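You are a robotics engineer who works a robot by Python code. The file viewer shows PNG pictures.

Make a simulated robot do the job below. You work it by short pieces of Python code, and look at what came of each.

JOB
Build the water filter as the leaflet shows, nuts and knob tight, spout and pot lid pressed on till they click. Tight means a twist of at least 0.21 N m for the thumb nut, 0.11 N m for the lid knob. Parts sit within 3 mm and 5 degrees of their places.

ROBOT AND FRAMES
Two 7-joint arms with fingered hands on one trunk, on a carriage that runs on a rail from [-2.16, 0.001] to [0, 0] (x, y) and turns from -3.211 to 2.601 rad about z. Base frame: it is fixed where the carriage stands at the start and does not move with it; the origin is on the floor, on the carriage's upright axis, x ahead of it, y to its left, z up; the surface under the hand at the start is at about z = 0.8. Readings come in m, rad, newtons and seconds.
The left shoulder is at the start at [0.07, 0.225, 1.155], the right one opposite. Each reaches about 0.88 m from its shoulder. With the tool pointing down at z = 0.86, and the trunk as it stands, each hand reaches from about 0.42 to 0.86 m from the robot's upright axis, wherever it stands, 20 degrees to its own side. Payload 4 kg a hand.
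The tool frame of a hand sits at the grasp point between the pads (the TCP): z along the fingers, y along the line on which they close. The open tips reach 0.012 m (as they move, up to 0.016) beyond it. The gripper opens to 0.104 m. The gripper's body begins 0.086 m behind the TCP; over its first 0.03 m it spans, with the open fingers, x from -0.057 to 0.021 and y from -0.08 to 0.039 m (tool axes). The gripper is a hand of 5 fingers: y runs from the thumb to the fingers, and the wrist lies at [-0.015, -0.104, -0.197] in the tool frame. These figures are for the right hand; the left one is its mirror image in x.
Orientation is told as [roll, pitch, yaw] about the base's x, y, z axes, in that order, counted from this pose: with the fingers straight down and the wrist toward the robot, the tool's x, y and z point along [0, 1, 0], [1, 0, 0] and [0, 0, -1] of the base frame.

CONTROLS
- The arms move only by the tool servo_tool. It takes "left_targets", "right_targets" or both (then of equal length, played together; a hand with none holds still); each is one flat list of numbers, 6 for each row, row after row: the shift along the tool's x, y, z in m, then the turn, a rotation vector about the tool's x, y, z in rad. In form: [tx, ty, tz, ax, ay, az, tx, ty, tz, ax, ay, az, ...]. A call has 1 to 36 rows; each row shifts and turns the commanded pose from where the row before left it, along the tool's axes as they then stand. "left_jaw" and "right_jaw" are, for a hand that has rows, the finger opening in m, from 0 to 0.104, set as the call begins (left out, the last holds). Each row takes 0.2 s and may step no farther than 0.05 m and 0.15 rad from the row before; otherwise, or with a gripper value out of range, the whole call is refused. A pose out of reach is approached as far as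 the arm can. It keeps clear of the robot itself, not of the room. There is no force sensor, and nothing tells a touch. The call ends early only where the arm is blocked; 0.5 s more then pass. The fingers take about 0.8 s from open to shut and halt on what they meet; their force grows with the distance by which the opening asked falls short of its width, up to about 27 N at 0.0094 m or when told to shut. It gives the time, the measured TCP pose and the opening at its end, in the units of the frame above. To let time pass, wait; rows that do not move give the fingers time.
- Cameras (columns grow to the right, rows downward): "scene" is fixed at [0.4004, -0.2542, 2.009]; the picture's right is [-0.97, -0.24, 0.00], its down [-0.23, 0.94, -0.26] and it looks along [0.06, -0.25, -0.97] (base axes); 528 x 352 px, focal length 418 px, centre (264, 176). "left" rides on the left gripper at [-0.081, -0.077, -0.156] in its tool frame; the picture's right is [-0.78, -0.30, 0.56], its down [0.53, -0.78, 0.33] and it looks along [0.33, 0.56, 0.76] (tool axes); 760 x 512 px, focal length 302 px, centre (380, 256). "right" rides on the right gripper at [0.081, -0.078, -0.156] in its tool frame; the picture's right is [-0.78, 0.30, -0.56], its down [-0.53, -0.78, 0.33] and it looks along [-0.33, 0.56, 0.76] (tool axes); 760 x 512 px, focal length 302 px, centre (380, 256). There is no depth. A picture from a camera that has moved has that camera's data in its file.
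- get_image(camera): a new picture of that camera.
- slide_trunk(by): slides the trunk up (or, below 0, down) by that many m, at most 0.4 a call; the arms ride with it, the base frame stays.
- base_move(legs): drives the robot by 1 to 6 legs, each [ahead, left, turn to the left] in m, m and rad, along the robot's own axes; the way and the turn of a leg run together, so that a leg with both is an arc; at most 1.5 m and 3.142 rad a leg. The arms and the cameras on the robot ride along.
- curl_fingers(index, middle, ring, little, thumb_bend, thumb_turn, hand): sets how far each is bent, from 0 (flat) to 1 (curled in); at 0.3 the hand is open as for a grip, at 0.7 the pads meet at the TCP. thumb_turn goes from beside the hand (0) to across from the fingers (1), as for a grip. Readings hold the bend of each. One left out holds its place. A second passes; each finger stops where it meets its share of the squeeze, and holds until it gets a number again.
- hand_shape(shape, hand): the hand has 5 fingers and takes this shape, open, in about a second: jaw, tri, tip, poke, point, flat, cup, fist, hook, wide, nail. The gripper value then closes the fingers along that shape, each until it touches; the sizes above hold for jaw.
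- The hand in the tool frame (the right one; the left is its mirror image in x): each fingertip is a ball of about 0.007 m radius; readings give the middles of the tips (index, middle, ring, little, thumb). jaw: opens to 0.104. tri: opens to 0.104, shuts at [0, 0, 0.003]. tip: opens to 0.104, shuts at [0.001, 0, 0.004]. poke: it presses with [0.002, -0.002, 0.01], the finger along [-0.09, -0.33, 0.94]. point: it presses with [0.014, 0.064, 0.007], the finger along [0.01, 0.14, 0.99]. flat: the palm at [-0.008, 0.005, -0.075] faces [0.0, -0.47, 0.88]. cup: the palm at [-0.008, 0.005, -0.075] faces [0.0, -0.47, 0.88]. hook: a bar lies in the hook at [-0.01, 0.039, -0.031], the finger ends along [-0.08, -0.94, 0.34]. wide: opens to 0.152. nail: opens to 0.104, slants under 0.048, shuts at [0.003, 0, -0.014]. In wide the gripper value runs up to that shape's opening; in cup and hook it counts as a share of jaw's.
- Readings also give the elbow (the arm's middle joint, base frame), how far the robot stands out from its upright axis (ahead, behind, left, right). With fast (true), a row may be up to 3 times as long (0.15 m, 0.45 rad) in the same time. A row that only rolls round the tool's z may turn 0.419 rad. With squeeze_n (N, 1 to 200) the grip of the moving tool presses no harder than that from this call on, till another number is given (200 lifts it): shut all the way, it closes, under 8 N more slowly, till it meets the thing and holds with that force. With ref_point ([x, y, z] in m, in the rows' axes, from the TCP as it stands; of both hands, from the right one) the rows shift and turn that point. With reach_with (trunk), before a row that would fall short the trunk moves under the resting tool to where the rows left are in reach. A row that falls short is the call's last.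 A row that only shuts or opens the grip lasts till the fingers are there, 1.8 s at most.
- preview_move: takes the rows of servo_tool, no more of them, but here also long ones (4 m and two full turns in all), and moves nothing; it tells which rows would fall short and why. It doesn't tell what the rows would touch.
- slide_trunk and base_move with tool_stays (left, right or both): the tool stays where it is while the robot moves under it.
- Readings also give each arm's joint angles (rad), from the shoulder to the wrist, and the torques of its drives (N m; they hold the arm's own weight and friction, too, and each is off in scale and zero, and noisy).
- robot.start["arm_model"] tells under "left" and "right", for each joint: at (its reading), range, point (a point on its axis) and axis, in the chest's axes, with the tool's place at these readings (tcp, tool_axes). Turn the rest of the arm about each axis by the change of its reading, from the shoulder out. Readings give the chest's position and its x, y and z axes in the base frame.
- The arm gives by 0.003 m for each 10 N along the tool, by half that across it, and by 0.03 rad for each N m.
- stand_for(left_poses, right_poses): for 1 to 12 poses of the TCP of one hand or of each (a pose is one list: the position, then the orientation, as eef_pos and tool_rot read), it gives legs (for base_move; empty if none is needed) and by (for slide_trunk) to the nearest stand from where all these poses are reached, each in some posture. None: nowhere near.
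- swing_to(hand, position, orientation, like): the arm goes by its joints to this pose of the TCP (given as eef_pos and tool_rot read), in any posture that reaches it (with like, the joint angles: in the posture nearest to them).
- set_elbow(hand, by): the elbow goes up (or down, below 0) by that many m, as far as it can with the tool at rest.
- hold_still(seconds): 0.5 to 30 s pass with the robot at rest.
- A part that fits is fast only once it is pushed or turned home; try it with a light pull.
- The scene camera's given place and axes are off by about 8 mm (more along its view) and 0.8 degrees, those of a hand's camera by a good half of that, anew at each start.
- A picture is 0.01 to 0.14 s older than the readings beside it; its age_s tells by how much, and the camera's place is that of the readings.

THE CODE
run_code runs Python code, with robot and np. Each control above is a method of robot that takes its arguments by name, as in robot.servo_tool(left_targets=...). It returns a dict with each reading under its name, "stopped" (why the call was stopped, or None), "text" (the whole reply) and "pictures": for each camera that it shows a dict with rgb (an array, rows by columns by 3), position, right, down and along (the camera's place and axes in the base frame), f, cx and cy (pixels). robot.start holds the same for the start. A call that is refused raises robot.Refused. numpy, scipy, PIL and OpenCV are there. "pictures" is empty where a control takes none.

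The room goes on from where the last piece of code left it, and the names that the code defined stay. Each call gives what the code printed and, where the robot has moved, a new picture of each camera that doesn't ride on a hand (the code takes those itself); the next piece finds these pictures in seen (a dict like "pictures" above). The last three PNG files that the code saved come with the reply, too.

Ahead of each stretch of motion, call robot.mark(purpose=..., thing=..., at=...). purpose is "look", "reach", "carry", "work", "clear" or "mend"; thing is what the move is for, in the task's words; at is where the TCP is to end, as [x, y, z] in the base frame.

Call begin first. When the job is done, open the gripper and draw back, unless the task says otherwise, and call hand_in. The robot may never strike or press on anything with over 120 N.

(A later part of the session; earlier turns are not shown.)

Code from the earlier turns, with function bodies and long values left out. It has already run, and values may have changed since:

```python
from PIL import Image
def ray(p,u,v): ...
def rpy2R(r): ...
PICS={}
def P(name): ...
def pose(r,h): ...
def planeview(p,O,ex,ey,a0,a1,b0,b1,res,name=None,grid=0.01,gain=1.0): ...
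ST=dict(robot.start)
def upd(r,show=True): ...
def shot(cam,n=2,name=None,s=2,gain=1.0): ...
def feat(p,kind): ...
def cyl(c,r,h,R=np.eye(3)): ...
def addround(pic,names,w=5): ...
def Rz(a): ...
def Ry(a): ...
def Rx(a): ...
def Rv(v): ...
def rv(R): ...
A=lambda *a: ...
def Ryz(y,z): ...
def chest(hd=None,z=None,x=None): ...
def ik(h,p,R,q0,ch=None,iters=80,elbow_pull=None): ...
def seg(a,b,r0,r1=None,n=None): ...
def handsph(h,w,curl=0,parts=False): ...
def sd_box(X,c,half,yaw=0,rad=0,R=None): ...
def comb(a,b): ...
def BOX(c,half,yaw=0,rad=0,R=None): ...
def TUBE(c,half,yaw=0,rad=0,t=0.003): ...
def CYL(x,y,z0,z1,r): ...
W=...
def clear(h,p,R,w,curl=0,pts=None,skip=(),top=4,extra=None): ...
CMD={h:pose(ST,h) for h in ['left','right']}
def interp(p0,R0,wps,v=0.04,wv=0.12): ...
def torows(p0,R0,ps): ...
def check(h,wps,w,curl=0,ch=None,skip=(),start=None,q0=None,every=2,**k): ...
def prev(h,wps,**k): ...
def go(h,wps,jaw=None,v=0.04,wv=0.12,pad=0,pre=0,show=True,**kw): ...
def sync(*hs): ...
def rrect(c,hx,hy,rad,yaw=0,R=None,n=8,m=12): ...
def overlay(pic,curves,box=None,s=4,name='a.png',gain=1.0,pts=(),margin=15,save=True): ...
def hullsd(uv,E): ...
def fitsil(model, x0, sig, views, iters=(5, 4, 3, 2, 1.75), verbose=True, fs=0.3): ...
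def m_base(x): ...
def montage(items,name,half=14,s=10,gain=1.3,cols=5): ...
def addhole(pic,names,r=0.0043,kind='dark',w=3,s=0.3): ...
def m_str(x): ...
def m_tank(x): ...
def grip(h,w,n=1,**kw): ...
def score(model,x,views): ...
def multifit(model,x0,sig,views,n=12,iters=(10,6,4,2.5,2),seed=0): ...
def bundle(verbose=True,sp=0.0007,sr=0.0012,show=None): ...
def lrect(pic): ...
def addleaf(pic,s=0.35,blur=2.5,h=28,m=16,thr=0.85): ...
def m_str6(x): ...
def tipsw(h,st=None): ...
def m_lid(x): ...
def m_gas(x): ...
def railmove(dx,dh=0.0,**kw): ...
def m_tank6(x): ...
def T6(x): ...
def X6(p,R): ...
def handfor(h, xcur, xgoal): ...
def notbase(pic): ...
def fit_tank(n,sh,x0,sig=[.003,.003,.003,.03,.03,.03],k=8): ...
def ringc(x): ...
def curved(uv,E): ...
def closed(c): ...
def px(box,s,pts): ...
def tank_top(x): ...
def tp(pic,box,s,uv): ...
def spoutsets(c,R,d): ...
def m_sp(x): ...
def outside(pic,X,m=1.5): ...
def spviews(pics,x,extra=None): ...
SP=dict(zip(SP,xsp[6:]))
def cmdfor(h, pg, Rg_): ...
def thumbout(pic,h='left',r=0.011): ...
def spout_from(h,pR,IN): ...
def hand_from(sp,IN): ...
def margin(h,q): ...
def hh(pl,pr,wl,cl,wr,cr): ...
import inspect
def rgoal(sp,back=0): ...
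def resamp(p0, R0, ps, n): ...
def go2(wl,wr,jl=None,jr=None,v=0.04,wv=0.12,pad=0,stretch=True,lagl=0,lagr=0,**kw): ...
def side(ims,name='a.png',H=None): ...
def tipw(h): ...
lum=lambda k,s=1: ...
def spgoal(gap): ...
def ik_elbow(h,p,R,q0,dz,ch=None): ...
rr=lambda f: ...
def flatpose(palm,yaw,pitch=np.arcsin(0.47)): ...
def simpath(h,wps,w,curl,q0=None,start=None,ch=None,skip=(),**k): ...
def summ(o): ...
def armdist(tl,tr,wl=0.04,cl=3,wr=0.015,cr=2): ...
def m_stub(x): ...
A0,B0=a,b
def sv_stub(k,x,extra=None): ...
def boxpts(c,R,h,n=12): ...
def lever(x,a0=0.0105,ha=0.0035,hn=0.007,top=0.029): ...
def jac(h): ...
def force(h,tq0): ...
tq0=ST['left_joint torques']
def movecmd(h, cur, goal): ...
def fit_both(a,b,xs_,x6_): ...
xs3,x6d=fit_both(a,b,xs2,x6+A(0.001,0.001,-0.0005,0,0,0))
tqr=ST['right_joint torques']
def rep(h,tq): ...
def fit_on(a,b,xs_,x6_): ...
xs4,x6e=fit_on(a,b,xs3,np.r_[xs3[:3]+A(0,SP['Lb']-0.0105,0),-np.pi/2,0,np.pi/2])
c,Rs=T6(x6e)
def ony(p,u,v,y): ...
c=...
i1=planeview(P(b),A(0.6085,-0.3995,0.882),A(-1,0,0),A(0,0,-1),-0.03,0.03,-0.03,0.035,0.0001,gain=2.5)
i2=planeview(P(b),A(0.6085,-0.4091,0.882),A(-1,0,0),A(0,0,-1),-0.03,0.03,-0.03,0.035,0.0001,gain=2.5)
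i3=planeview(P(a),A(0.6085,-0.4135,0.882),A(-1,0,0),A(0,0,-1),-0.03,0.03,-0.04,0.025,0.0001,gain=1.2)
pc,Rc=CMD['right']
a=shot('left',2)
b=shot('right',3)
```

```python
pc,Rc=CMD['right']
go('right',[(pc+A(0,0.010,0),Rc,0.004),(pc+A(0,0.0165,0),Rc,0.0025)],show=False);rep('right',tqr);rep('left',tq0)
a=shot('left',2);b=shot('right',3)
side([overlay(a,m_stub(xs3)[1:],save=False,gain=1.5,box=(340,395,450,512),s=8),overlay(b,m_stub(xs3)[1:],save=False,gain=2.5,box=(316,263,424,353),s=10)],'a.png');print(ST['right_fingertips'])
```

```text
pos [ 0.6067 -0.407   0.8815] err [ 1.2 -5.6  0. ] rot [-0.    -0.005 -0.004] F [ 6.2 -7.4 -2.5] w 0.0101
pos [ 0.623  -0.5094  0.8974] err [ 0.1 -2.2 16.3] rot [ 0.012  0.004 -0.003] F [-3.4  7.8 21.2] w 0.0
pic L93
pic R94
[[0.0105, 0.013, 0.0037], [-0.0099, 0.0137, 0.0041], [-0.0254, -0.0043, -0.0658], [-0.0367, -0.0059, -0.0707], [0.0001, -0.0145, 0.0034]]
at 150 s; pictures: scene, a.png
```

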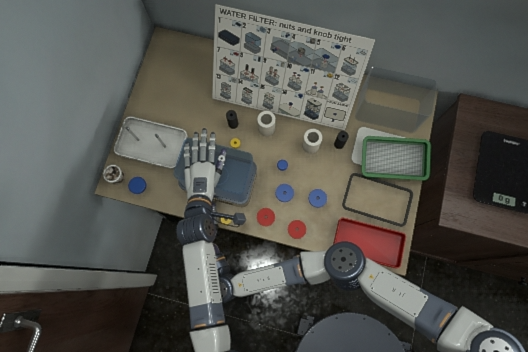

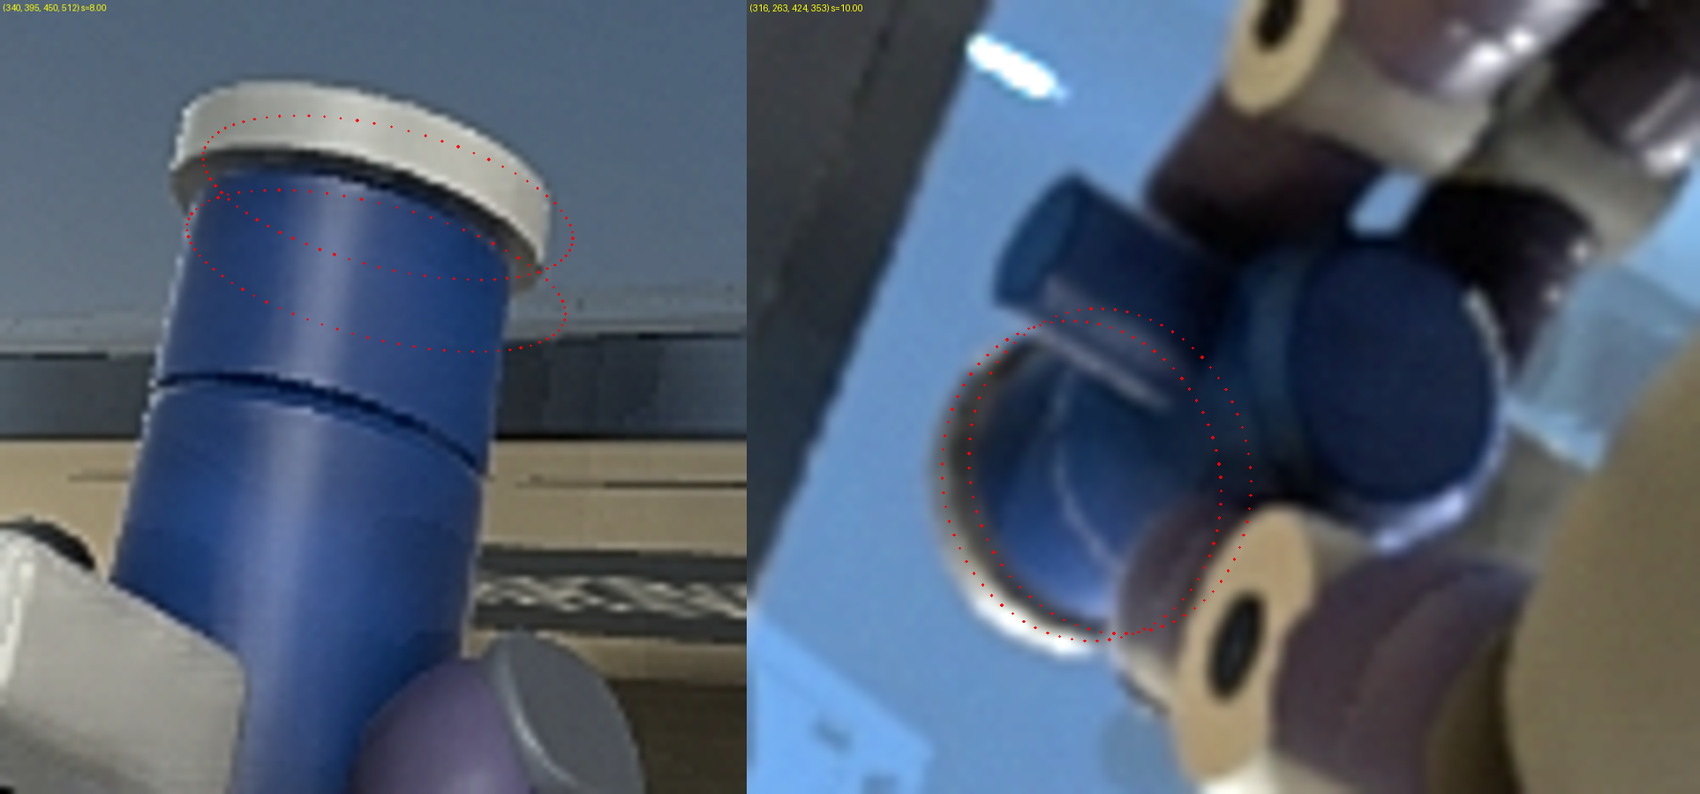

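```python
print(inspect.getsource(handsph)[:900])
def toolview(pic,h,x,name=None,gain=1.3,res=0.0002):
    st=PICS[pic]['st'];p,R=pose(st,h)
    return planeview(P(pic),p+R[:,0]*x,R[:,1],R[:,2],-0.08,0.09,-0.13,0.025,res,gain=gain)
side([toolview('L78','right',-0.017),toolview('R69','right',0.017)],'a.png')
side([toolview('R67','right',0.017),toolview('L68','right',0.017)],'b.png')
print(PICS['R67']['st']['right_fingertips'])
```

```text
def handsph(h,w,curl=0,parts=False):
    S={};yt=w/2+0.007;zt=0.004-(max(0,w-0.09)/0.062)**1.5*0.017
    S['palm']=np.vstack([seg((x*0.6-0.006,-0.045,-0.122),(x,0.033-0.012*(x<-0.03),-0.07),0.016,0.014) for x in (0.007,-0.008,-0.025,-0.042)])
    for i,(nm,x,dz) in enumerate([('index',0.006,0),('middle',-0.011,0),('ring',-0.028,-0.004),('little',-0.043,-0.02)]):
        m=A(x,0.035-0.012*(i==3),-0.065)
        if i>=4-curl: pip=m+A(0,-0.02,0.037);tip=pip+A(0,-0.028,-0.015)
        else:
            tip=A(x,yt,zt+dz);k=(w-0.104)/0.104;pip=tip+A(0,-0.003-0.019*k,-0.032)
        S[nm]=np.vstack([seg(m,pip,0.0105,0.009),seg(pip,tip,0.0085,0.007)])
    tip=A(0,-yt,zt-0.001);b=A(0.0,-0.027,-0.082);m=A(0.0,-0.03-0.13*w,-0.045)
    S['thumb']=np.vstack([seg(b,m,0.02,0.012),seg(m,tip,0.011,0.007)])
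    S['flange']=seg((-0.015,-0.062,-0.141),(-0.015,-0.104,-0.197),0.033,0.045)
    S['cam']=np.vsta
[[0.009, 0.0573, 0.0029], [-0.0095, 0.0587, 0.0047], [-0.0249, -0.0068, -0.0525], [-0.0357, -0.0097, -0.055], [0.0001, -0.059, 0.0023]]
at 150 s; pictures: a.png, b.png
```

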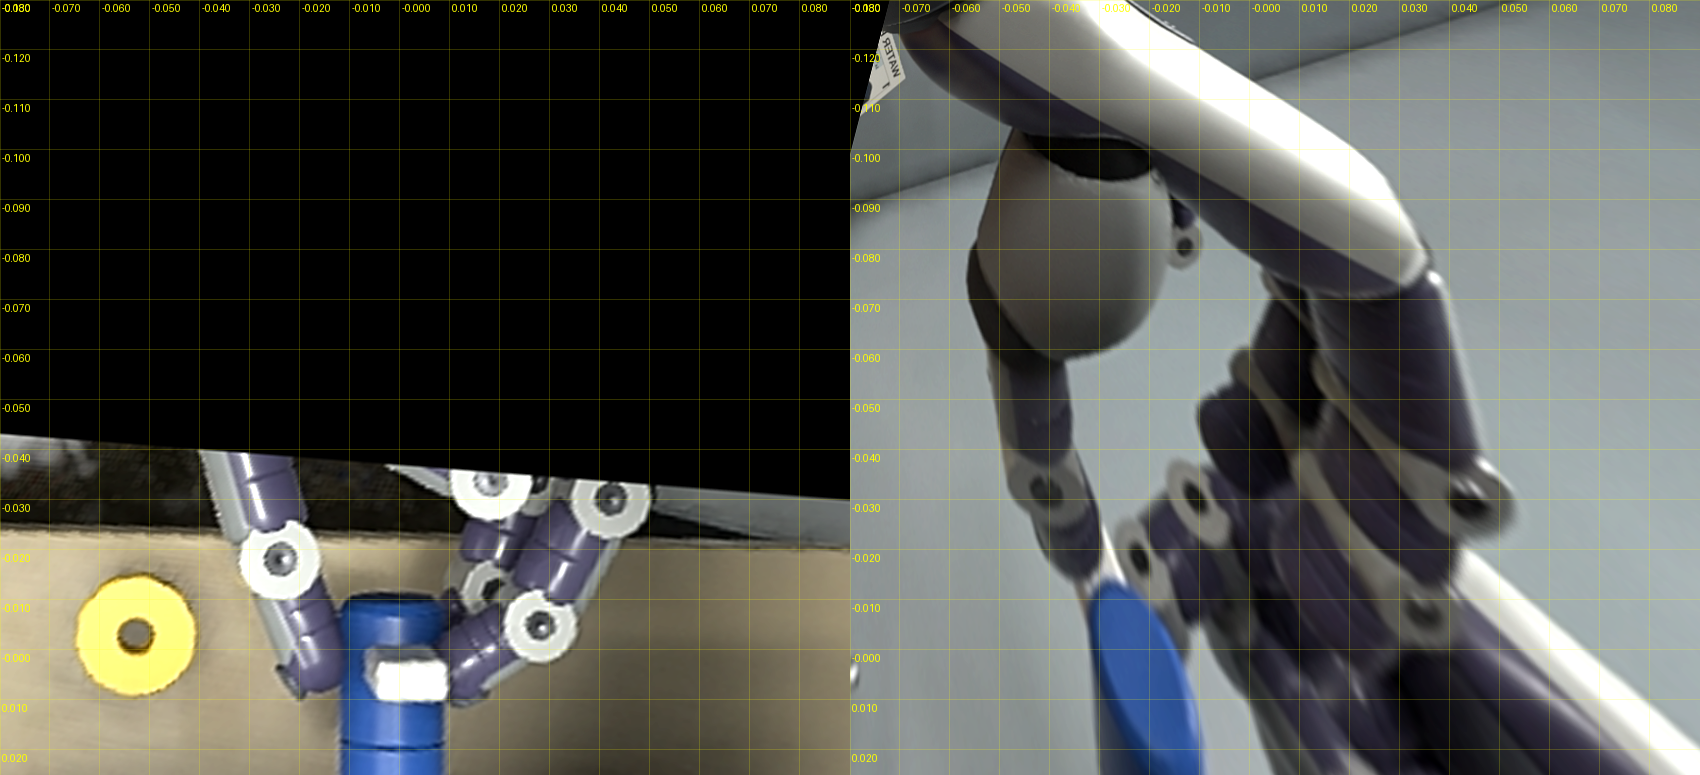

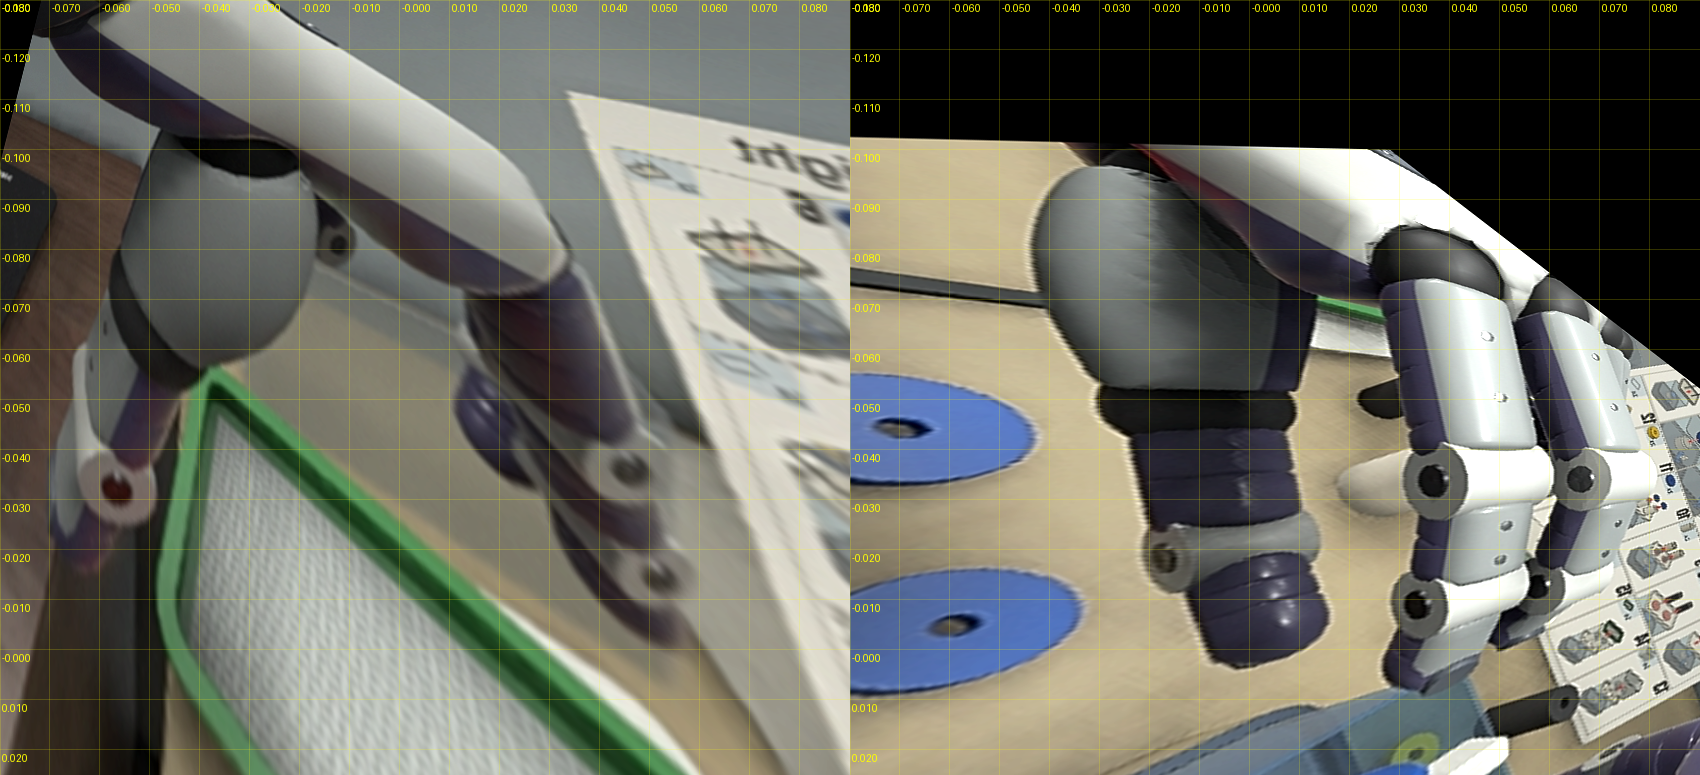

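```python
def handsph(h,w,curl=0,parts=False):
    S={};yt=w/2+0.007;zt=0.004-(max(0,w-0.09)/0.062)**1.5*0.017;k=min(w,0.15)/0.104
    S['palm']=np.vstack([seg((x*0.75-0.004,-0.045,-0.121),(x,0.02-0.012*(x<-0.03),-0.084-0.004*(x<-0.03)),0.016,0.014) for x in (0.007,-0.008,-0.025,-0.043)])
    for i,(nm,x,dz,py,dy) in enumerate([('index',0.008 if curl<3 else 0.002,0,(0.034,0.052),(0.021,0.057)),('middle',-0.01,0,(0.039,0.064),(0.023,0.066)),('ring',-0.028,-0.004,(0.034,0.056),(0.022,0.06)),('little',-0.043,-0.02,(0.025,0.048),(0.02,0.054))]):
        m=A(x,0.026-0.012*(i==3),-0.074)
        if i>=4-curl: pip=m+A(0,-0.004,0.041);dip=pip+A(0,-0.022,-0.006);tip=dip+A(0,-0.005,-0.018)
        else:
            tip=A(x,yt,zt+dz);pip=A(x,py[0]+(py[1]-py[0])*k,-0.031+dz*0.5);dip=A(x,dy[0]+(dy[1]-dy[0])*k,zt-0.009-0.006*k+dz)
        S[nm]=np.vstack([seg(m,pip,0.0105,0.0085),seg(pip,dip,0.0085,0.0075),seg(dip,tip,0.0075,0.007)])
    tip=A(0,-yt,zt-0.001);b=A(0.0,-0.027,-0.082);m=A(0.0,-0.03-0.15*w,-0.048);ip=A(0,-0.019-0.39*w,zt-0.023)
    S['thumb']=np.vstack([seg(b,m,0.018,0.012),seg(m,ip,0.010,0.0085),seg(ip,tip,0.0085,0.007)])
    S['flange']=seg((-0.015,-0.062,-0.141),(-0.015,-0.104,-0.197),0.033,0.045)
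    S['cam']=np.vstack([[[0.081,-0.078,-0.156,0.02]],seg((0.085,-0.085,-0.165),(0,-0.08,-0.165),0.012)])
    if h=='left':
        for k in S:S[k]=S[k]*A(-1,1,1,1)
    return S
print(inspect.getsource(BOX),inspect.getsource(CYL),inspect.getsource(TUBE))
pc,Rc=CMD['right'];pL,RL=CMD['left']
wr=[(pc+A(0,0.045,0),Rc,0.015),(A(0.49,-0.335,0.895),Rc)]
summ(simpath('right',wr,0.034,2,skip=('stub',)))
robot.mark(purpose='clear',thing='spout',at=[0.49,-0.335,0.895])
go('right',[(pc+A(0,-0.003,0),Rc)],jaw=0.036,pad=1,squeeze_n=200,show=False)
go2([(pL+A(0,0,0.03),RL,0.012),(pL+A(0,0.0,0.13),RL,0.03)],wr,stretch=False)
a=shot('left',3,'l.png',1.5);b=shot('right',6,'r.png',1.5,gain=1.5)
```

```text
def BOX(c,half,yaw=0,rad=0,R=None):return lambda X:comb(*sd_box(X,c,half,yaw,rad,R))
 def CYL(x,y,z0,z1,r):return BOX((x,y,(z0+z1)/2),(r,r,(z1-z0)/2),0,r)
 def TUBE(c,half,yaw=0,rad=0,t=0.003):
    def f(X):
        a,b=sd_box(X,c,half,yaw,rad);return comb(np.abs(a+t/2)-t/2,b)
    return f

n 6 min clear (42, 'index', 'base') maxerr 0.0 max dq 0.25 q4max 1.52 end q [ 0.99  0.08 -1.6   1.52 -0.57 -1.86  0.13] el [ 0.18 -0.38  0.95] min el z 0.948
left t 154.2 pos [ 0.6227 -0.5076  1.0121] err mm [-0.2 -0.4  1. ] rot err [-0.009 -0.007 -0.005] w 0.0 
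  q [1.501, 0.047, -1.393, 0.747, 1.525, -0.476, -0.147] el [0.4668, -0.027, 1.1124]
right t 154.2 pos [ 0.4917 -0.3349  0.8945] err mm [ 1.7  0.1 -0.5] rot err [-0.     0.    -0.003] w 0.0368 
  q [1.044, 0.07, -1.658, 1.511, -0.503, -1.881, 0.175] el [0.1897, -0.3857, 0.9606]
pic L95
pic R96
at 154 s; pictures: scene, l.png, r.png
```

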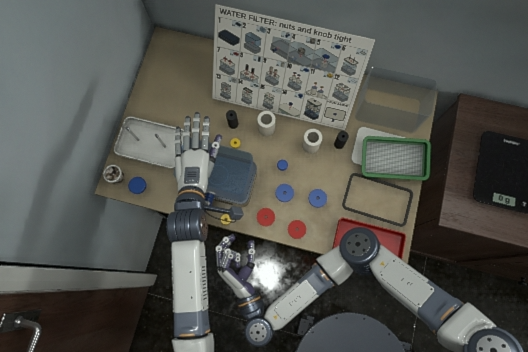

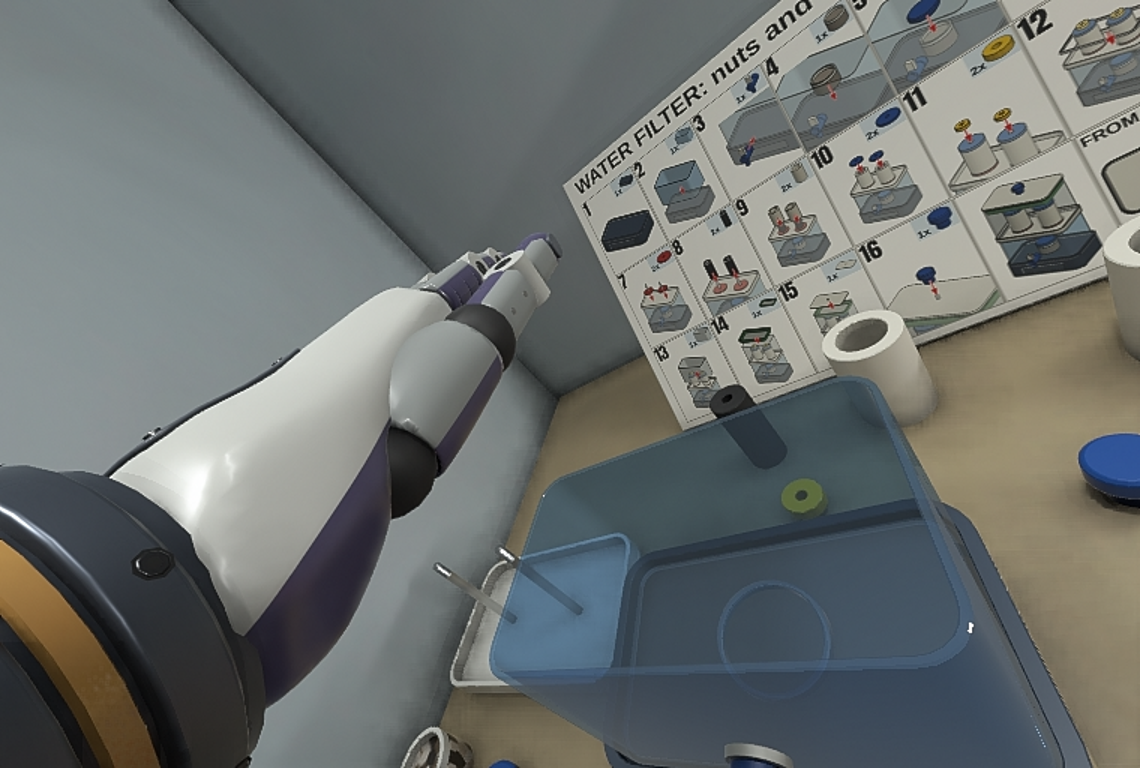

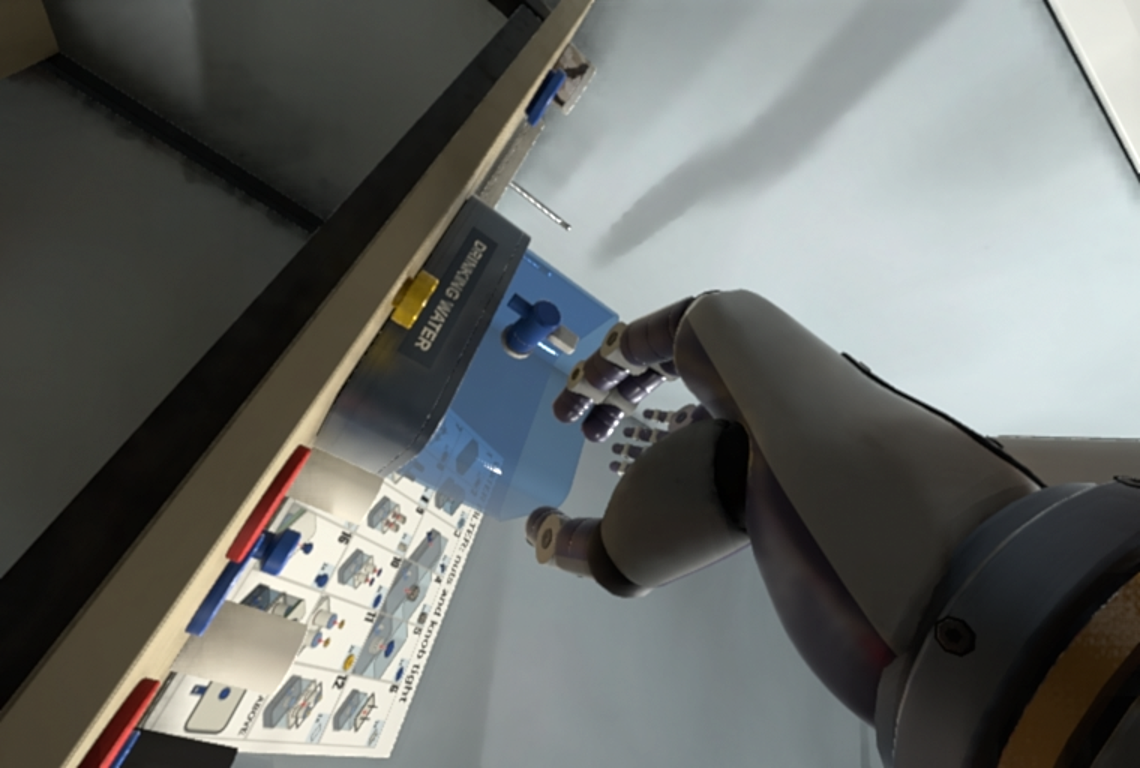

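```python
b=shot('right',10);RLOW=b
def vview(pic,c,half=0.04,z0=0.795,z1=0.85,res=0.0001,gain=1.6):
    p=P(pic);d=A(c[0],c[1],0)-A(p['position'][0],p['position'][1],0);d/=np.linalg.norm(d);ex=A(d[1],-d[0],0)
    return planeview(p,A(c[0],c[1],0),ex,A(0,0,-1),-half,half,-z1,-z0,res,gain=gain,grid=0.005 if res<0.00009 else 0.01)
print(P(b)['position'],P(B0)['position'])
def stack(ims,name):
    Wd=max(i.width for i in ims);o=Image.new('RGB',(Wd,sum(i.height for i in ims)));y=0
    for i in ims:o.paste(i,(0,y));y+=i.height
    o.save(name)
stack([vview(b,(0.448,-0.4275),z1=0.815,res=0.00006),vview(b,(0.412,-0.510),z1=0.815,res=0.00006),vview(b,(0.439,-0.586),z1=0.83,res=0.00006)],'a.png')
stack([vview(B0,(0.5575,-0.390),z1=0.82,res=0.00006),vview(B0,(0.835,-0.422),z1=0.825,res=0.00006,gain=2.2)],'b.png')
side([vview(B0,(0.907,-0.433),res=0.0001,gain=2),vview(b,(0.907,-0.433),res=0.0001,gain=2)],'c.png')
```

```text
pic R97
[ 0.4154 -0.1793  0.81  ] [ 0.5334 -0.2266  0.797 ]
at 154 s; pictures: a.png, b.png, c.png
```

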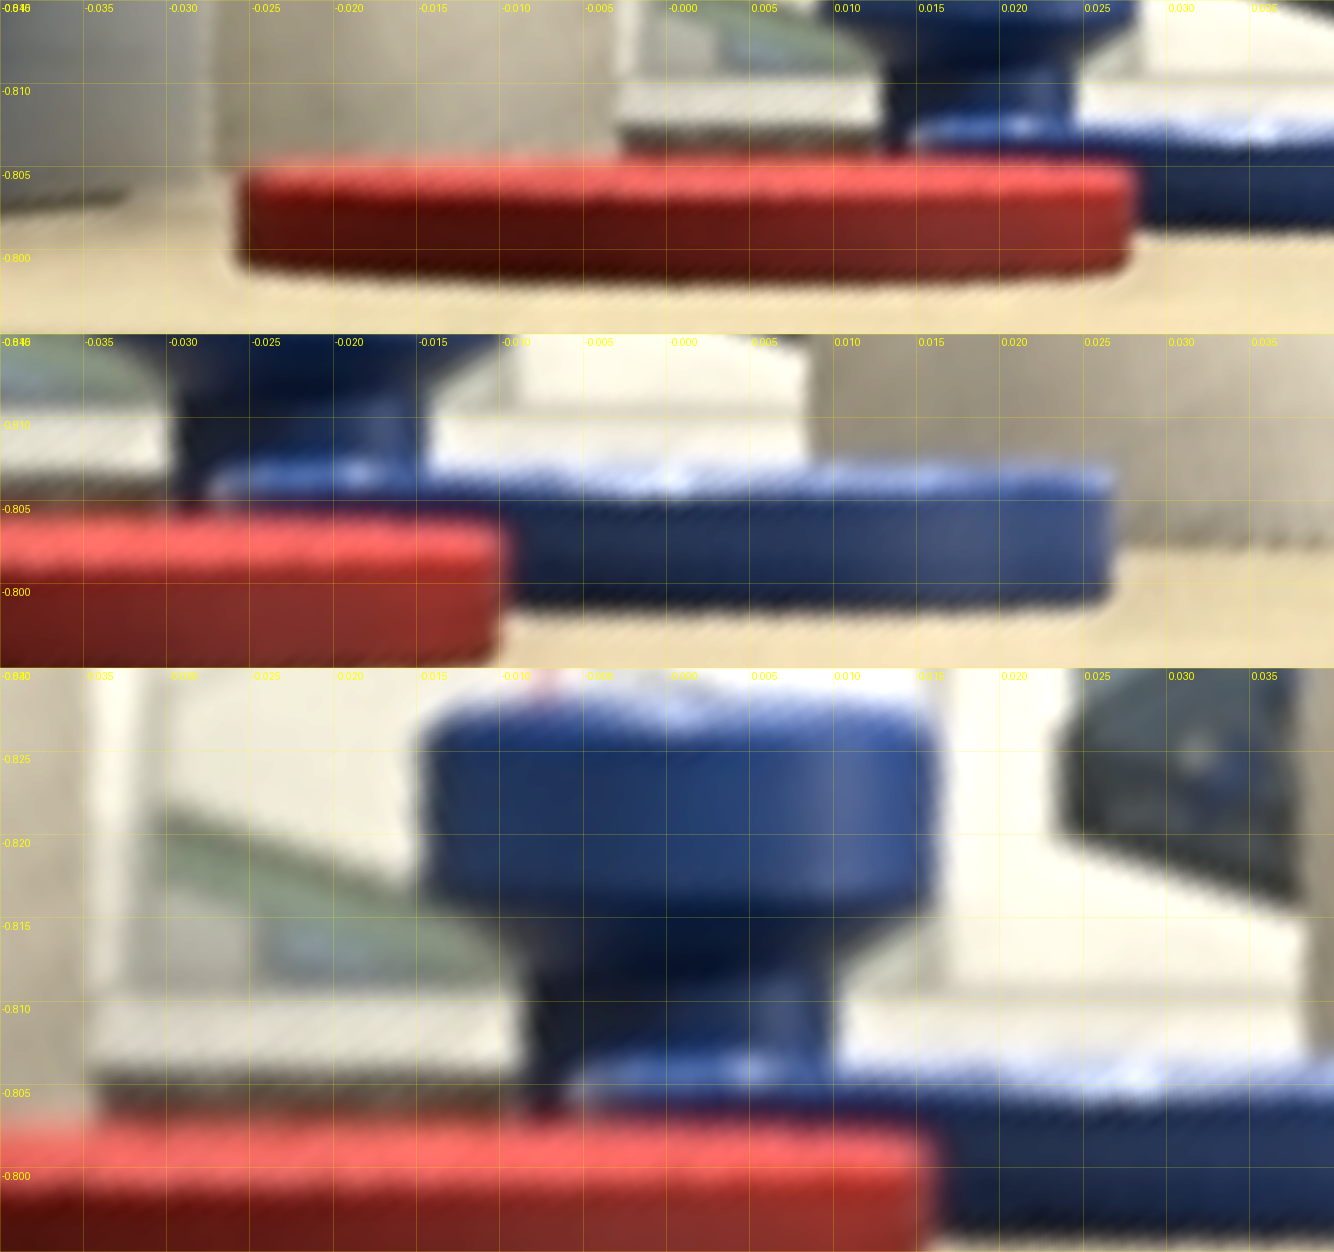

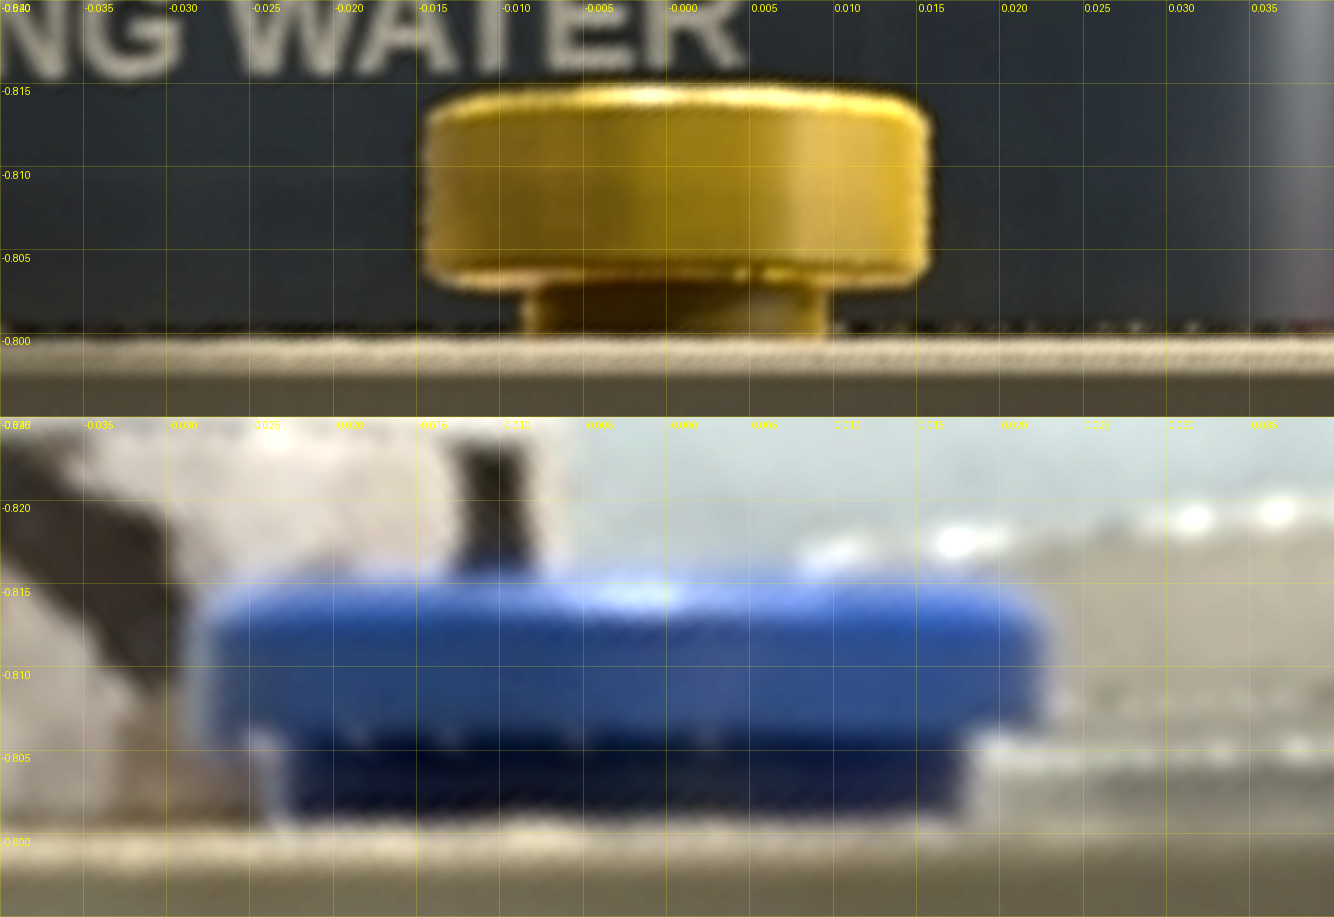

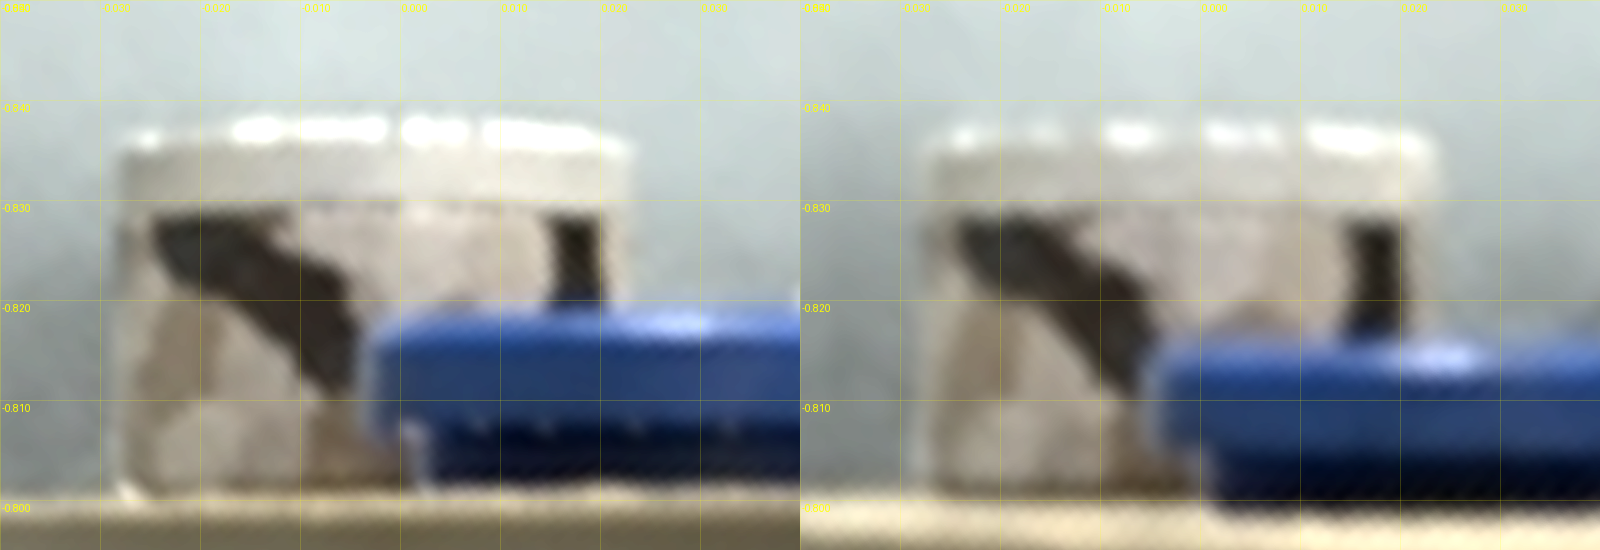

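```python
ZT=0.8005
def Rh(yaw,pitch=0,roll=0):
    # pitch>0: fingers forward, wrist back and low; roll about the closing axis
    return Rz(yaw)@Ry(-pitch)@Rx(roll)@rpy2R([0,0,0])
sync()
pk=(A(0.27,-0.50,1.07),Rh(-0.35,0.35))
pc,Rc=CMD['right'];f_=lambda f:Rv(f*rv(pk[1]@Rc.T))@Rc
for m in [(A(0.44,-0.42,1.0),0.4),(A(0.46,-0.40,1.0),0.3),(A(0.42,-0.45,1.0),0.5)]:
    o=simpath('right',[(m[0],f_(m[1])),pk],0.036,2);summ(o);print(np.array([t[2][5] for t in o]).round(2))
pl1=(A(0.70,-0.45,1.03),Rh(-0.9,0.35))
ol=simpath('left',[pl1],0.06,3);summ(ol)
print([armdist(ol[min(i,len(ol)-1)],t) for i,t in enumerate(o)])
q=ol[-1][2]
for hd in np.linspace(-0.547,-1.8,6):
    q,ep,er,pts=ik('left',*pl1,q,chest(hd));print(round(hd,2),q.round(2),round(ep,4),pts[3].round(2))
POT=A(0.908,-0.431,0.837)
W['pot']=CYL(POT[0],POT[1],ZT,0.837,0.0257)
for yaw,pit,rol in[(-0.45,0.17,0.0),(-0.45,0.17,0.2),(-0.45,0.17,-0.2),(-0.6,0.2,0.2),(-0.6,0.2,-0.2),(-0.7,0.25,-0.2),(-0.7,0.25,0.2)]:
    g=(POT+A(0,0,-0.007),Rh(yaw,pit,rol))
    q2,ep,er,pts=ik('left',*g,q,chest(-1.8,1.08));print(yaw,pit,rol,q2.round(2),round(ep,4),pts[3].round(2),clear('left',*g,0.062,3,pts,('pot',),3))
```

```text
n 14 min clear (57, 'index', 'tank') maxerr 0.0001 max dq 0.17 q4max 2.36 end q [ 0.6   0.8   0.08  2.34  0.94 -1.71  0.41] el [-0.06 -0.52  0.95] min el z 0.941
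[-1.87 -1.86 -1.84 -1.83 -1.82 -1.81 -1.82 -1.82 -1.83 -1.83 -1.82 -1.79 -1.75 -1.71]
n 14 min clear (62, 'index', 'tank') maxerr 0.0001 max dq 0.16 q4max 2.36 end q [ 0.6   0.81  0.07  2.34  0.94 -1.7   0.41] el [-0.06 -0.52  0.95] min el z 0.942
[-1.87 -1.86 -1.85 -1.84 -1.85 -1.85 -1.86 -1.86 -1.86 -1.85 -1.83 -1.79 -1.75 -1.7 ]
n 14 min clear (53, 'middle', 'tank') maxerr 0.0 max dq 0.16 q4max 2.35 end q [ 0.6   0.88  0.04  2.34  0.97 -1.64  0.46] el [-0.07 -0.52  0.97] min el z 0.949
[-1.87 -1.85 -1.83 -1.81 -1.79 -1.77 -1.75 -1.76 -1.76 -1.76 -1.74 -1.71 -1.68 -1.64]
n 4 min clear (33, 'thumb', 'tank') maxerr 0.0 max dq 0.17 q4max 0.76 end q [ 1.65  0.04 -1.58  0.66  1.27 -0.68  0.43] el [ 0.46 -0.03  1.16] min el z 1.129
[(136, 'fore', 'palm'), (138, 'fore', 'palm'), (139, 'cam', 'little'), (138, 'cam', 'little'), (126, 'cam', 'ring'), (118, 'cam', 'ring'), (117, 'cam', 'palm'), (134, 'cam', 'index'), (149, 'cam', 'index'), (168, 'cam', 'index'), (189, 'cam', 'index'), (210, 'cam', 'index'), (232, 'cam', 'index'), (255, 'cam', 'index')]
-0.55 [ 1.65  0.04 -1.58  0.66  1.27 -0.68  0.43] 0.0 [ 0.46 -0.03  1.16]
-0.8 [ 1.71  0.53 -1.68  1.13  1.08 -0.75  0.76] 0.0 [0.53 0.   1.17]
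-1.05 [ 1.76  0.97 -1.72  1.42  0.97 -0.82  0.88] 0.0 [0.57 0.01 1.17]
-1.3 [ 1.82  1.39 -1.73  1.62  0.93 -0.89  0.85] 0.0 [0.58 0.01 1.15]
-1.55 [ 1.89  1.81 -1.68  1.74  0.94 -0.96  0.71] 0.0 [ 0.56 -0.    1.11]
-1.8 [ 1.91  2.18 -1.54  1.76  0.99 -1.01  0.51] 0.0 [ 0.52 -0.02  1.08]
-0.45 0.17 0.0 [ 2.06  1.74 -2.18  0.64  1.3  -0.66  0.44] 0.0001 [ 0.54 -0.16  1.05] [(7, 'index', 'wallx'), (9, 'thumb', 'plid'), (11, 'thumb', 'table')]
-0.45 0.17 0.2 [ 1.9   1.66 -2.19  0.65  1.16 -0.71  0.62] 0.0001 [ 0.54 -0.19  1.06] [(8, 'index', 'wallx'), (8, 'thumb', 'plid'), (11, 'thumb', 'table')]
-0.45 0.17 -0.2 [ 2.26  1.8  -2.18  0.57  1.5  -0.64  0.19] 0.0001 [ 0.54 -0.16  1.03] [(5, 'index', 'wallx'), (8, 'ring', 'wallx'), (9, 'thumb', 'plid')]
-0.6 0.2 0.2 [ 1.96  1.74 -2.14  0.72  1.15 -0.64  0.43] 0.0002 [ 0.54 -0.16  1.05] [(10, 'thumb', 'table'), (11, 'thumb', 'plid'), (12, 'index', 'wallx')]
-0.6 0.2 -0.2 [ 2.46  1.8  -2.24  0.44  1.66 -0.68 -0.21] 0.0002 [ 0.54 -0.17  1.02] [(6, 'ring', 'wallx'), (7, 'little', 'wallx'), (8, 'index', 'wallx')]
-0.7 0.25 -0.2 [ 2.64  1.82 -2.2   0.37  1.65 -0.73 -0.47] 0.0003 [ 0.53 -0.17  1.02] [(5, 'little', 'wallx'), (6, 'ring', 'wallx'), (6, 'palm', 'wallx')]
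-0.7 0.25 0.2 [ 1.99  1.81 -2.11  0.78  1.15 -0.56  0.32] 0.0001 [ 0.54 -0.14  1.04] [(8, 'thumb', 'table'), (13, 'thumb', 'plid'), (15, 'index', 'wallx')]
at 154 s; pictures: none, as the robot has not moved
```

```python
m=(A(0.42,-0.45,1.0),f_(0.5));o=simpath('right',[m,pk],0.036,2)
for dh in np.linspace(0,-1.25,6):
    M=Rz(dh);print(round(dh,2),clear('right',M@pk[0],M@pk[1],0.036,2,o[-1][4]@M.T,(),2))
pl1=(A(0.71,-0.445,1.035),Rh(-0.85,0.33,0.08))
robot.mark(purpose='reach',thing='mineral pot',at=[0.908,-0.431,0.83])
upd(robot.hand_shape(shape='tip',hand='left'),False)
go2([pl1],[m,pk],jl=0.064,jr=0.07,v=0.045,wv=0.14)
r=upd(robot.base_move(legs=[[0,0,-1.25]],tool_stays='left'));sync()
a=shot('left',3,'l.png',1.5)
```

```text
0.0 [(89, 'upper', 'cab'), (92, 'upper', 'scale')]
-0.25 [(92, 'upper', 'cab'), (97, 'fore', 'cab')]
-0.5 [(118, 'upper', 'cab'), (123, 'fore', 'cab')]
-0.75 [(181, 'upper', 'cab'), (186, 'fore', 'cab')]
-1.0 [(232, 'middle', 'scale'), (233, 'index', 'scale')]
-1.25 [(258, 'index', 'cab'), (259, 'middle', 'cab')]
left t 158.6 pos [ 0.7121 -0.4456  1.0351] err mm [ 2.1 -0.6  0.1] rot err [ 0.005  0.002 -0.002] w 0.0653 
  q [1.674, -0.003, -1.613, 0.593, 1.201, -0.747, 0.475] el [0.4552, -0.0397, 1.1681]
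right t 158.6 pos [ 0.27   -0.502   1.0711] err mm [ 0.  -2.   1.1] rot err [ 0.005 -0.001  0.003] w 0.0697 
  q [0.613, 1.054, -0.061, 2.33, 1.04, -1.484, 0.557] el [-0.1165, -0.5382, 1.0046]
t 169.1 stopped None base [0.0022, 0.0018, -1.807] chest z 1.1354
  left [0.7051, -0.4536, 1.0359] [0.08, -0.329, -0.863] w 0.0653 q [1.962, 2.15, -1.546, 1.759, 0.874, -1.133, 0.529] el [0.5247, -0.0408, 1.0692]
  right [-0.3967, -0.4103, 1.0706] [0.004, -0.348, -1.612] w 0.0697 q [0.604, 1.054, -0.059, 2.332, 1.033, -1.478, 0.555] el [-0.5499, -0.0527, 1.0054]
pic L98
at 169 s; pictures: scene, l.png
```

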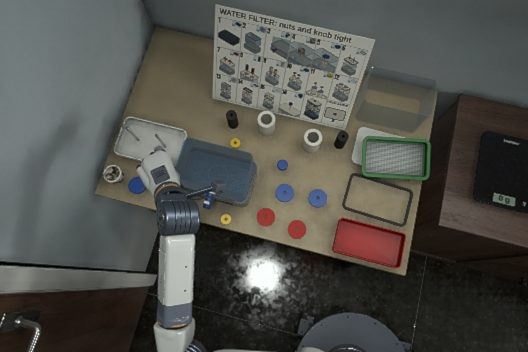

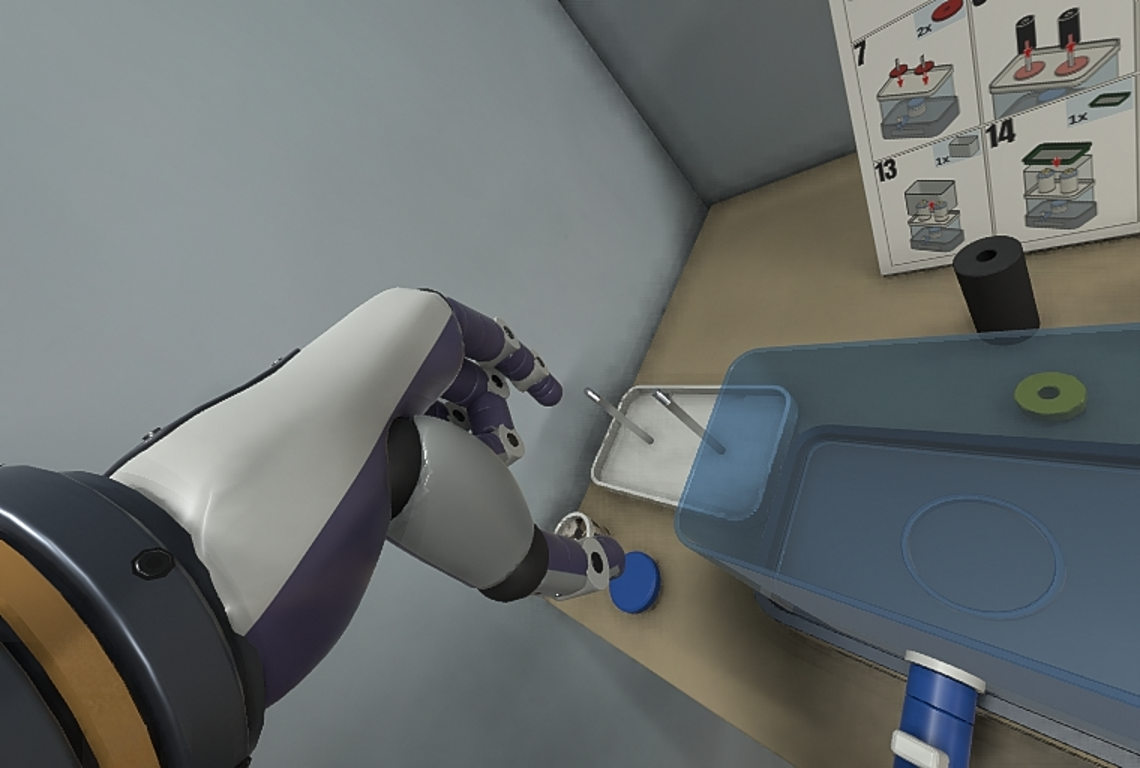

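```python
LRING=a
Rg=Rh(-0.58,0.18,0.18);g=(POT+A(0,0,-0.007),Rg)
pre=(g[0]+A(-0.012,0.002,0.045),Rg)
wp=[(A(0.83,-0.43,0.96),Rg),(pre[0],pre[1],0.03)]
o=simpath('left',wp+[g],0.064,3,skip=('pot',));summ(o);print([t[5] for t in o])
prev('left',wp+[g])
go('left',wp)
a=shot('left',4,'l.png',1.5)
overlay(a,[cyl(A(POT[0],POT[1],(ZT+0.837)/2),0.0257,0.837-ZT,np.eye(3))],margin=60,pts=tipw('left')[[0,4]],gain=1.3)
```

```text
n 10 min clear (10, 'thumb', 'table') maxerr 0.0002 max dq 0.51 q4max 1.66 end q [ 1.5   1.6  -2.3   0.6   1.73 -0.38  0.45] el [ 0.53 -0.2   1.12] min el z 1.077
[(46, 'thumb', 'tank'), (52, 'thumb', 'tank'), (70, 'thumb', 'tank'), (88, 'index', 'wallx'), (72, 'index', 'wallx'), (55, 'index', 'wallx'), (39, 'index', 'wallx'), (22, 'index', 'wallx'), (16, 'index', 'wallx'), (10, 'thumb', 'table')]
every row is in reach
left fingertips at the last pose, as now bent (base frame): [[0.939, -0.451, 0.831], [0.897, -0.424, 0.875], [0.901, -0.409, 0.885], [0.903, -0.399, 0.893], [0.875, -0.409, 0.818]]
left t 171.2 pos [ 0.8958 -0.4273  0.8733] err mm [-0.2  1.7 -1.7] rot err [ 0.     0.006 -0.006] w 0.0653 
  q [1.944, 1.792, -2.101, 0.778, 1.121, -0.67, 0.473] el [0.5372, -0.1538, 1.1034] chest z 1.1335 
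  tq [1.34, -9.28, 4.75, -0.65, -0.38, 0.48, 0.07]
pic L99
at 171 s; pictures: scene, l.png, a.png
```

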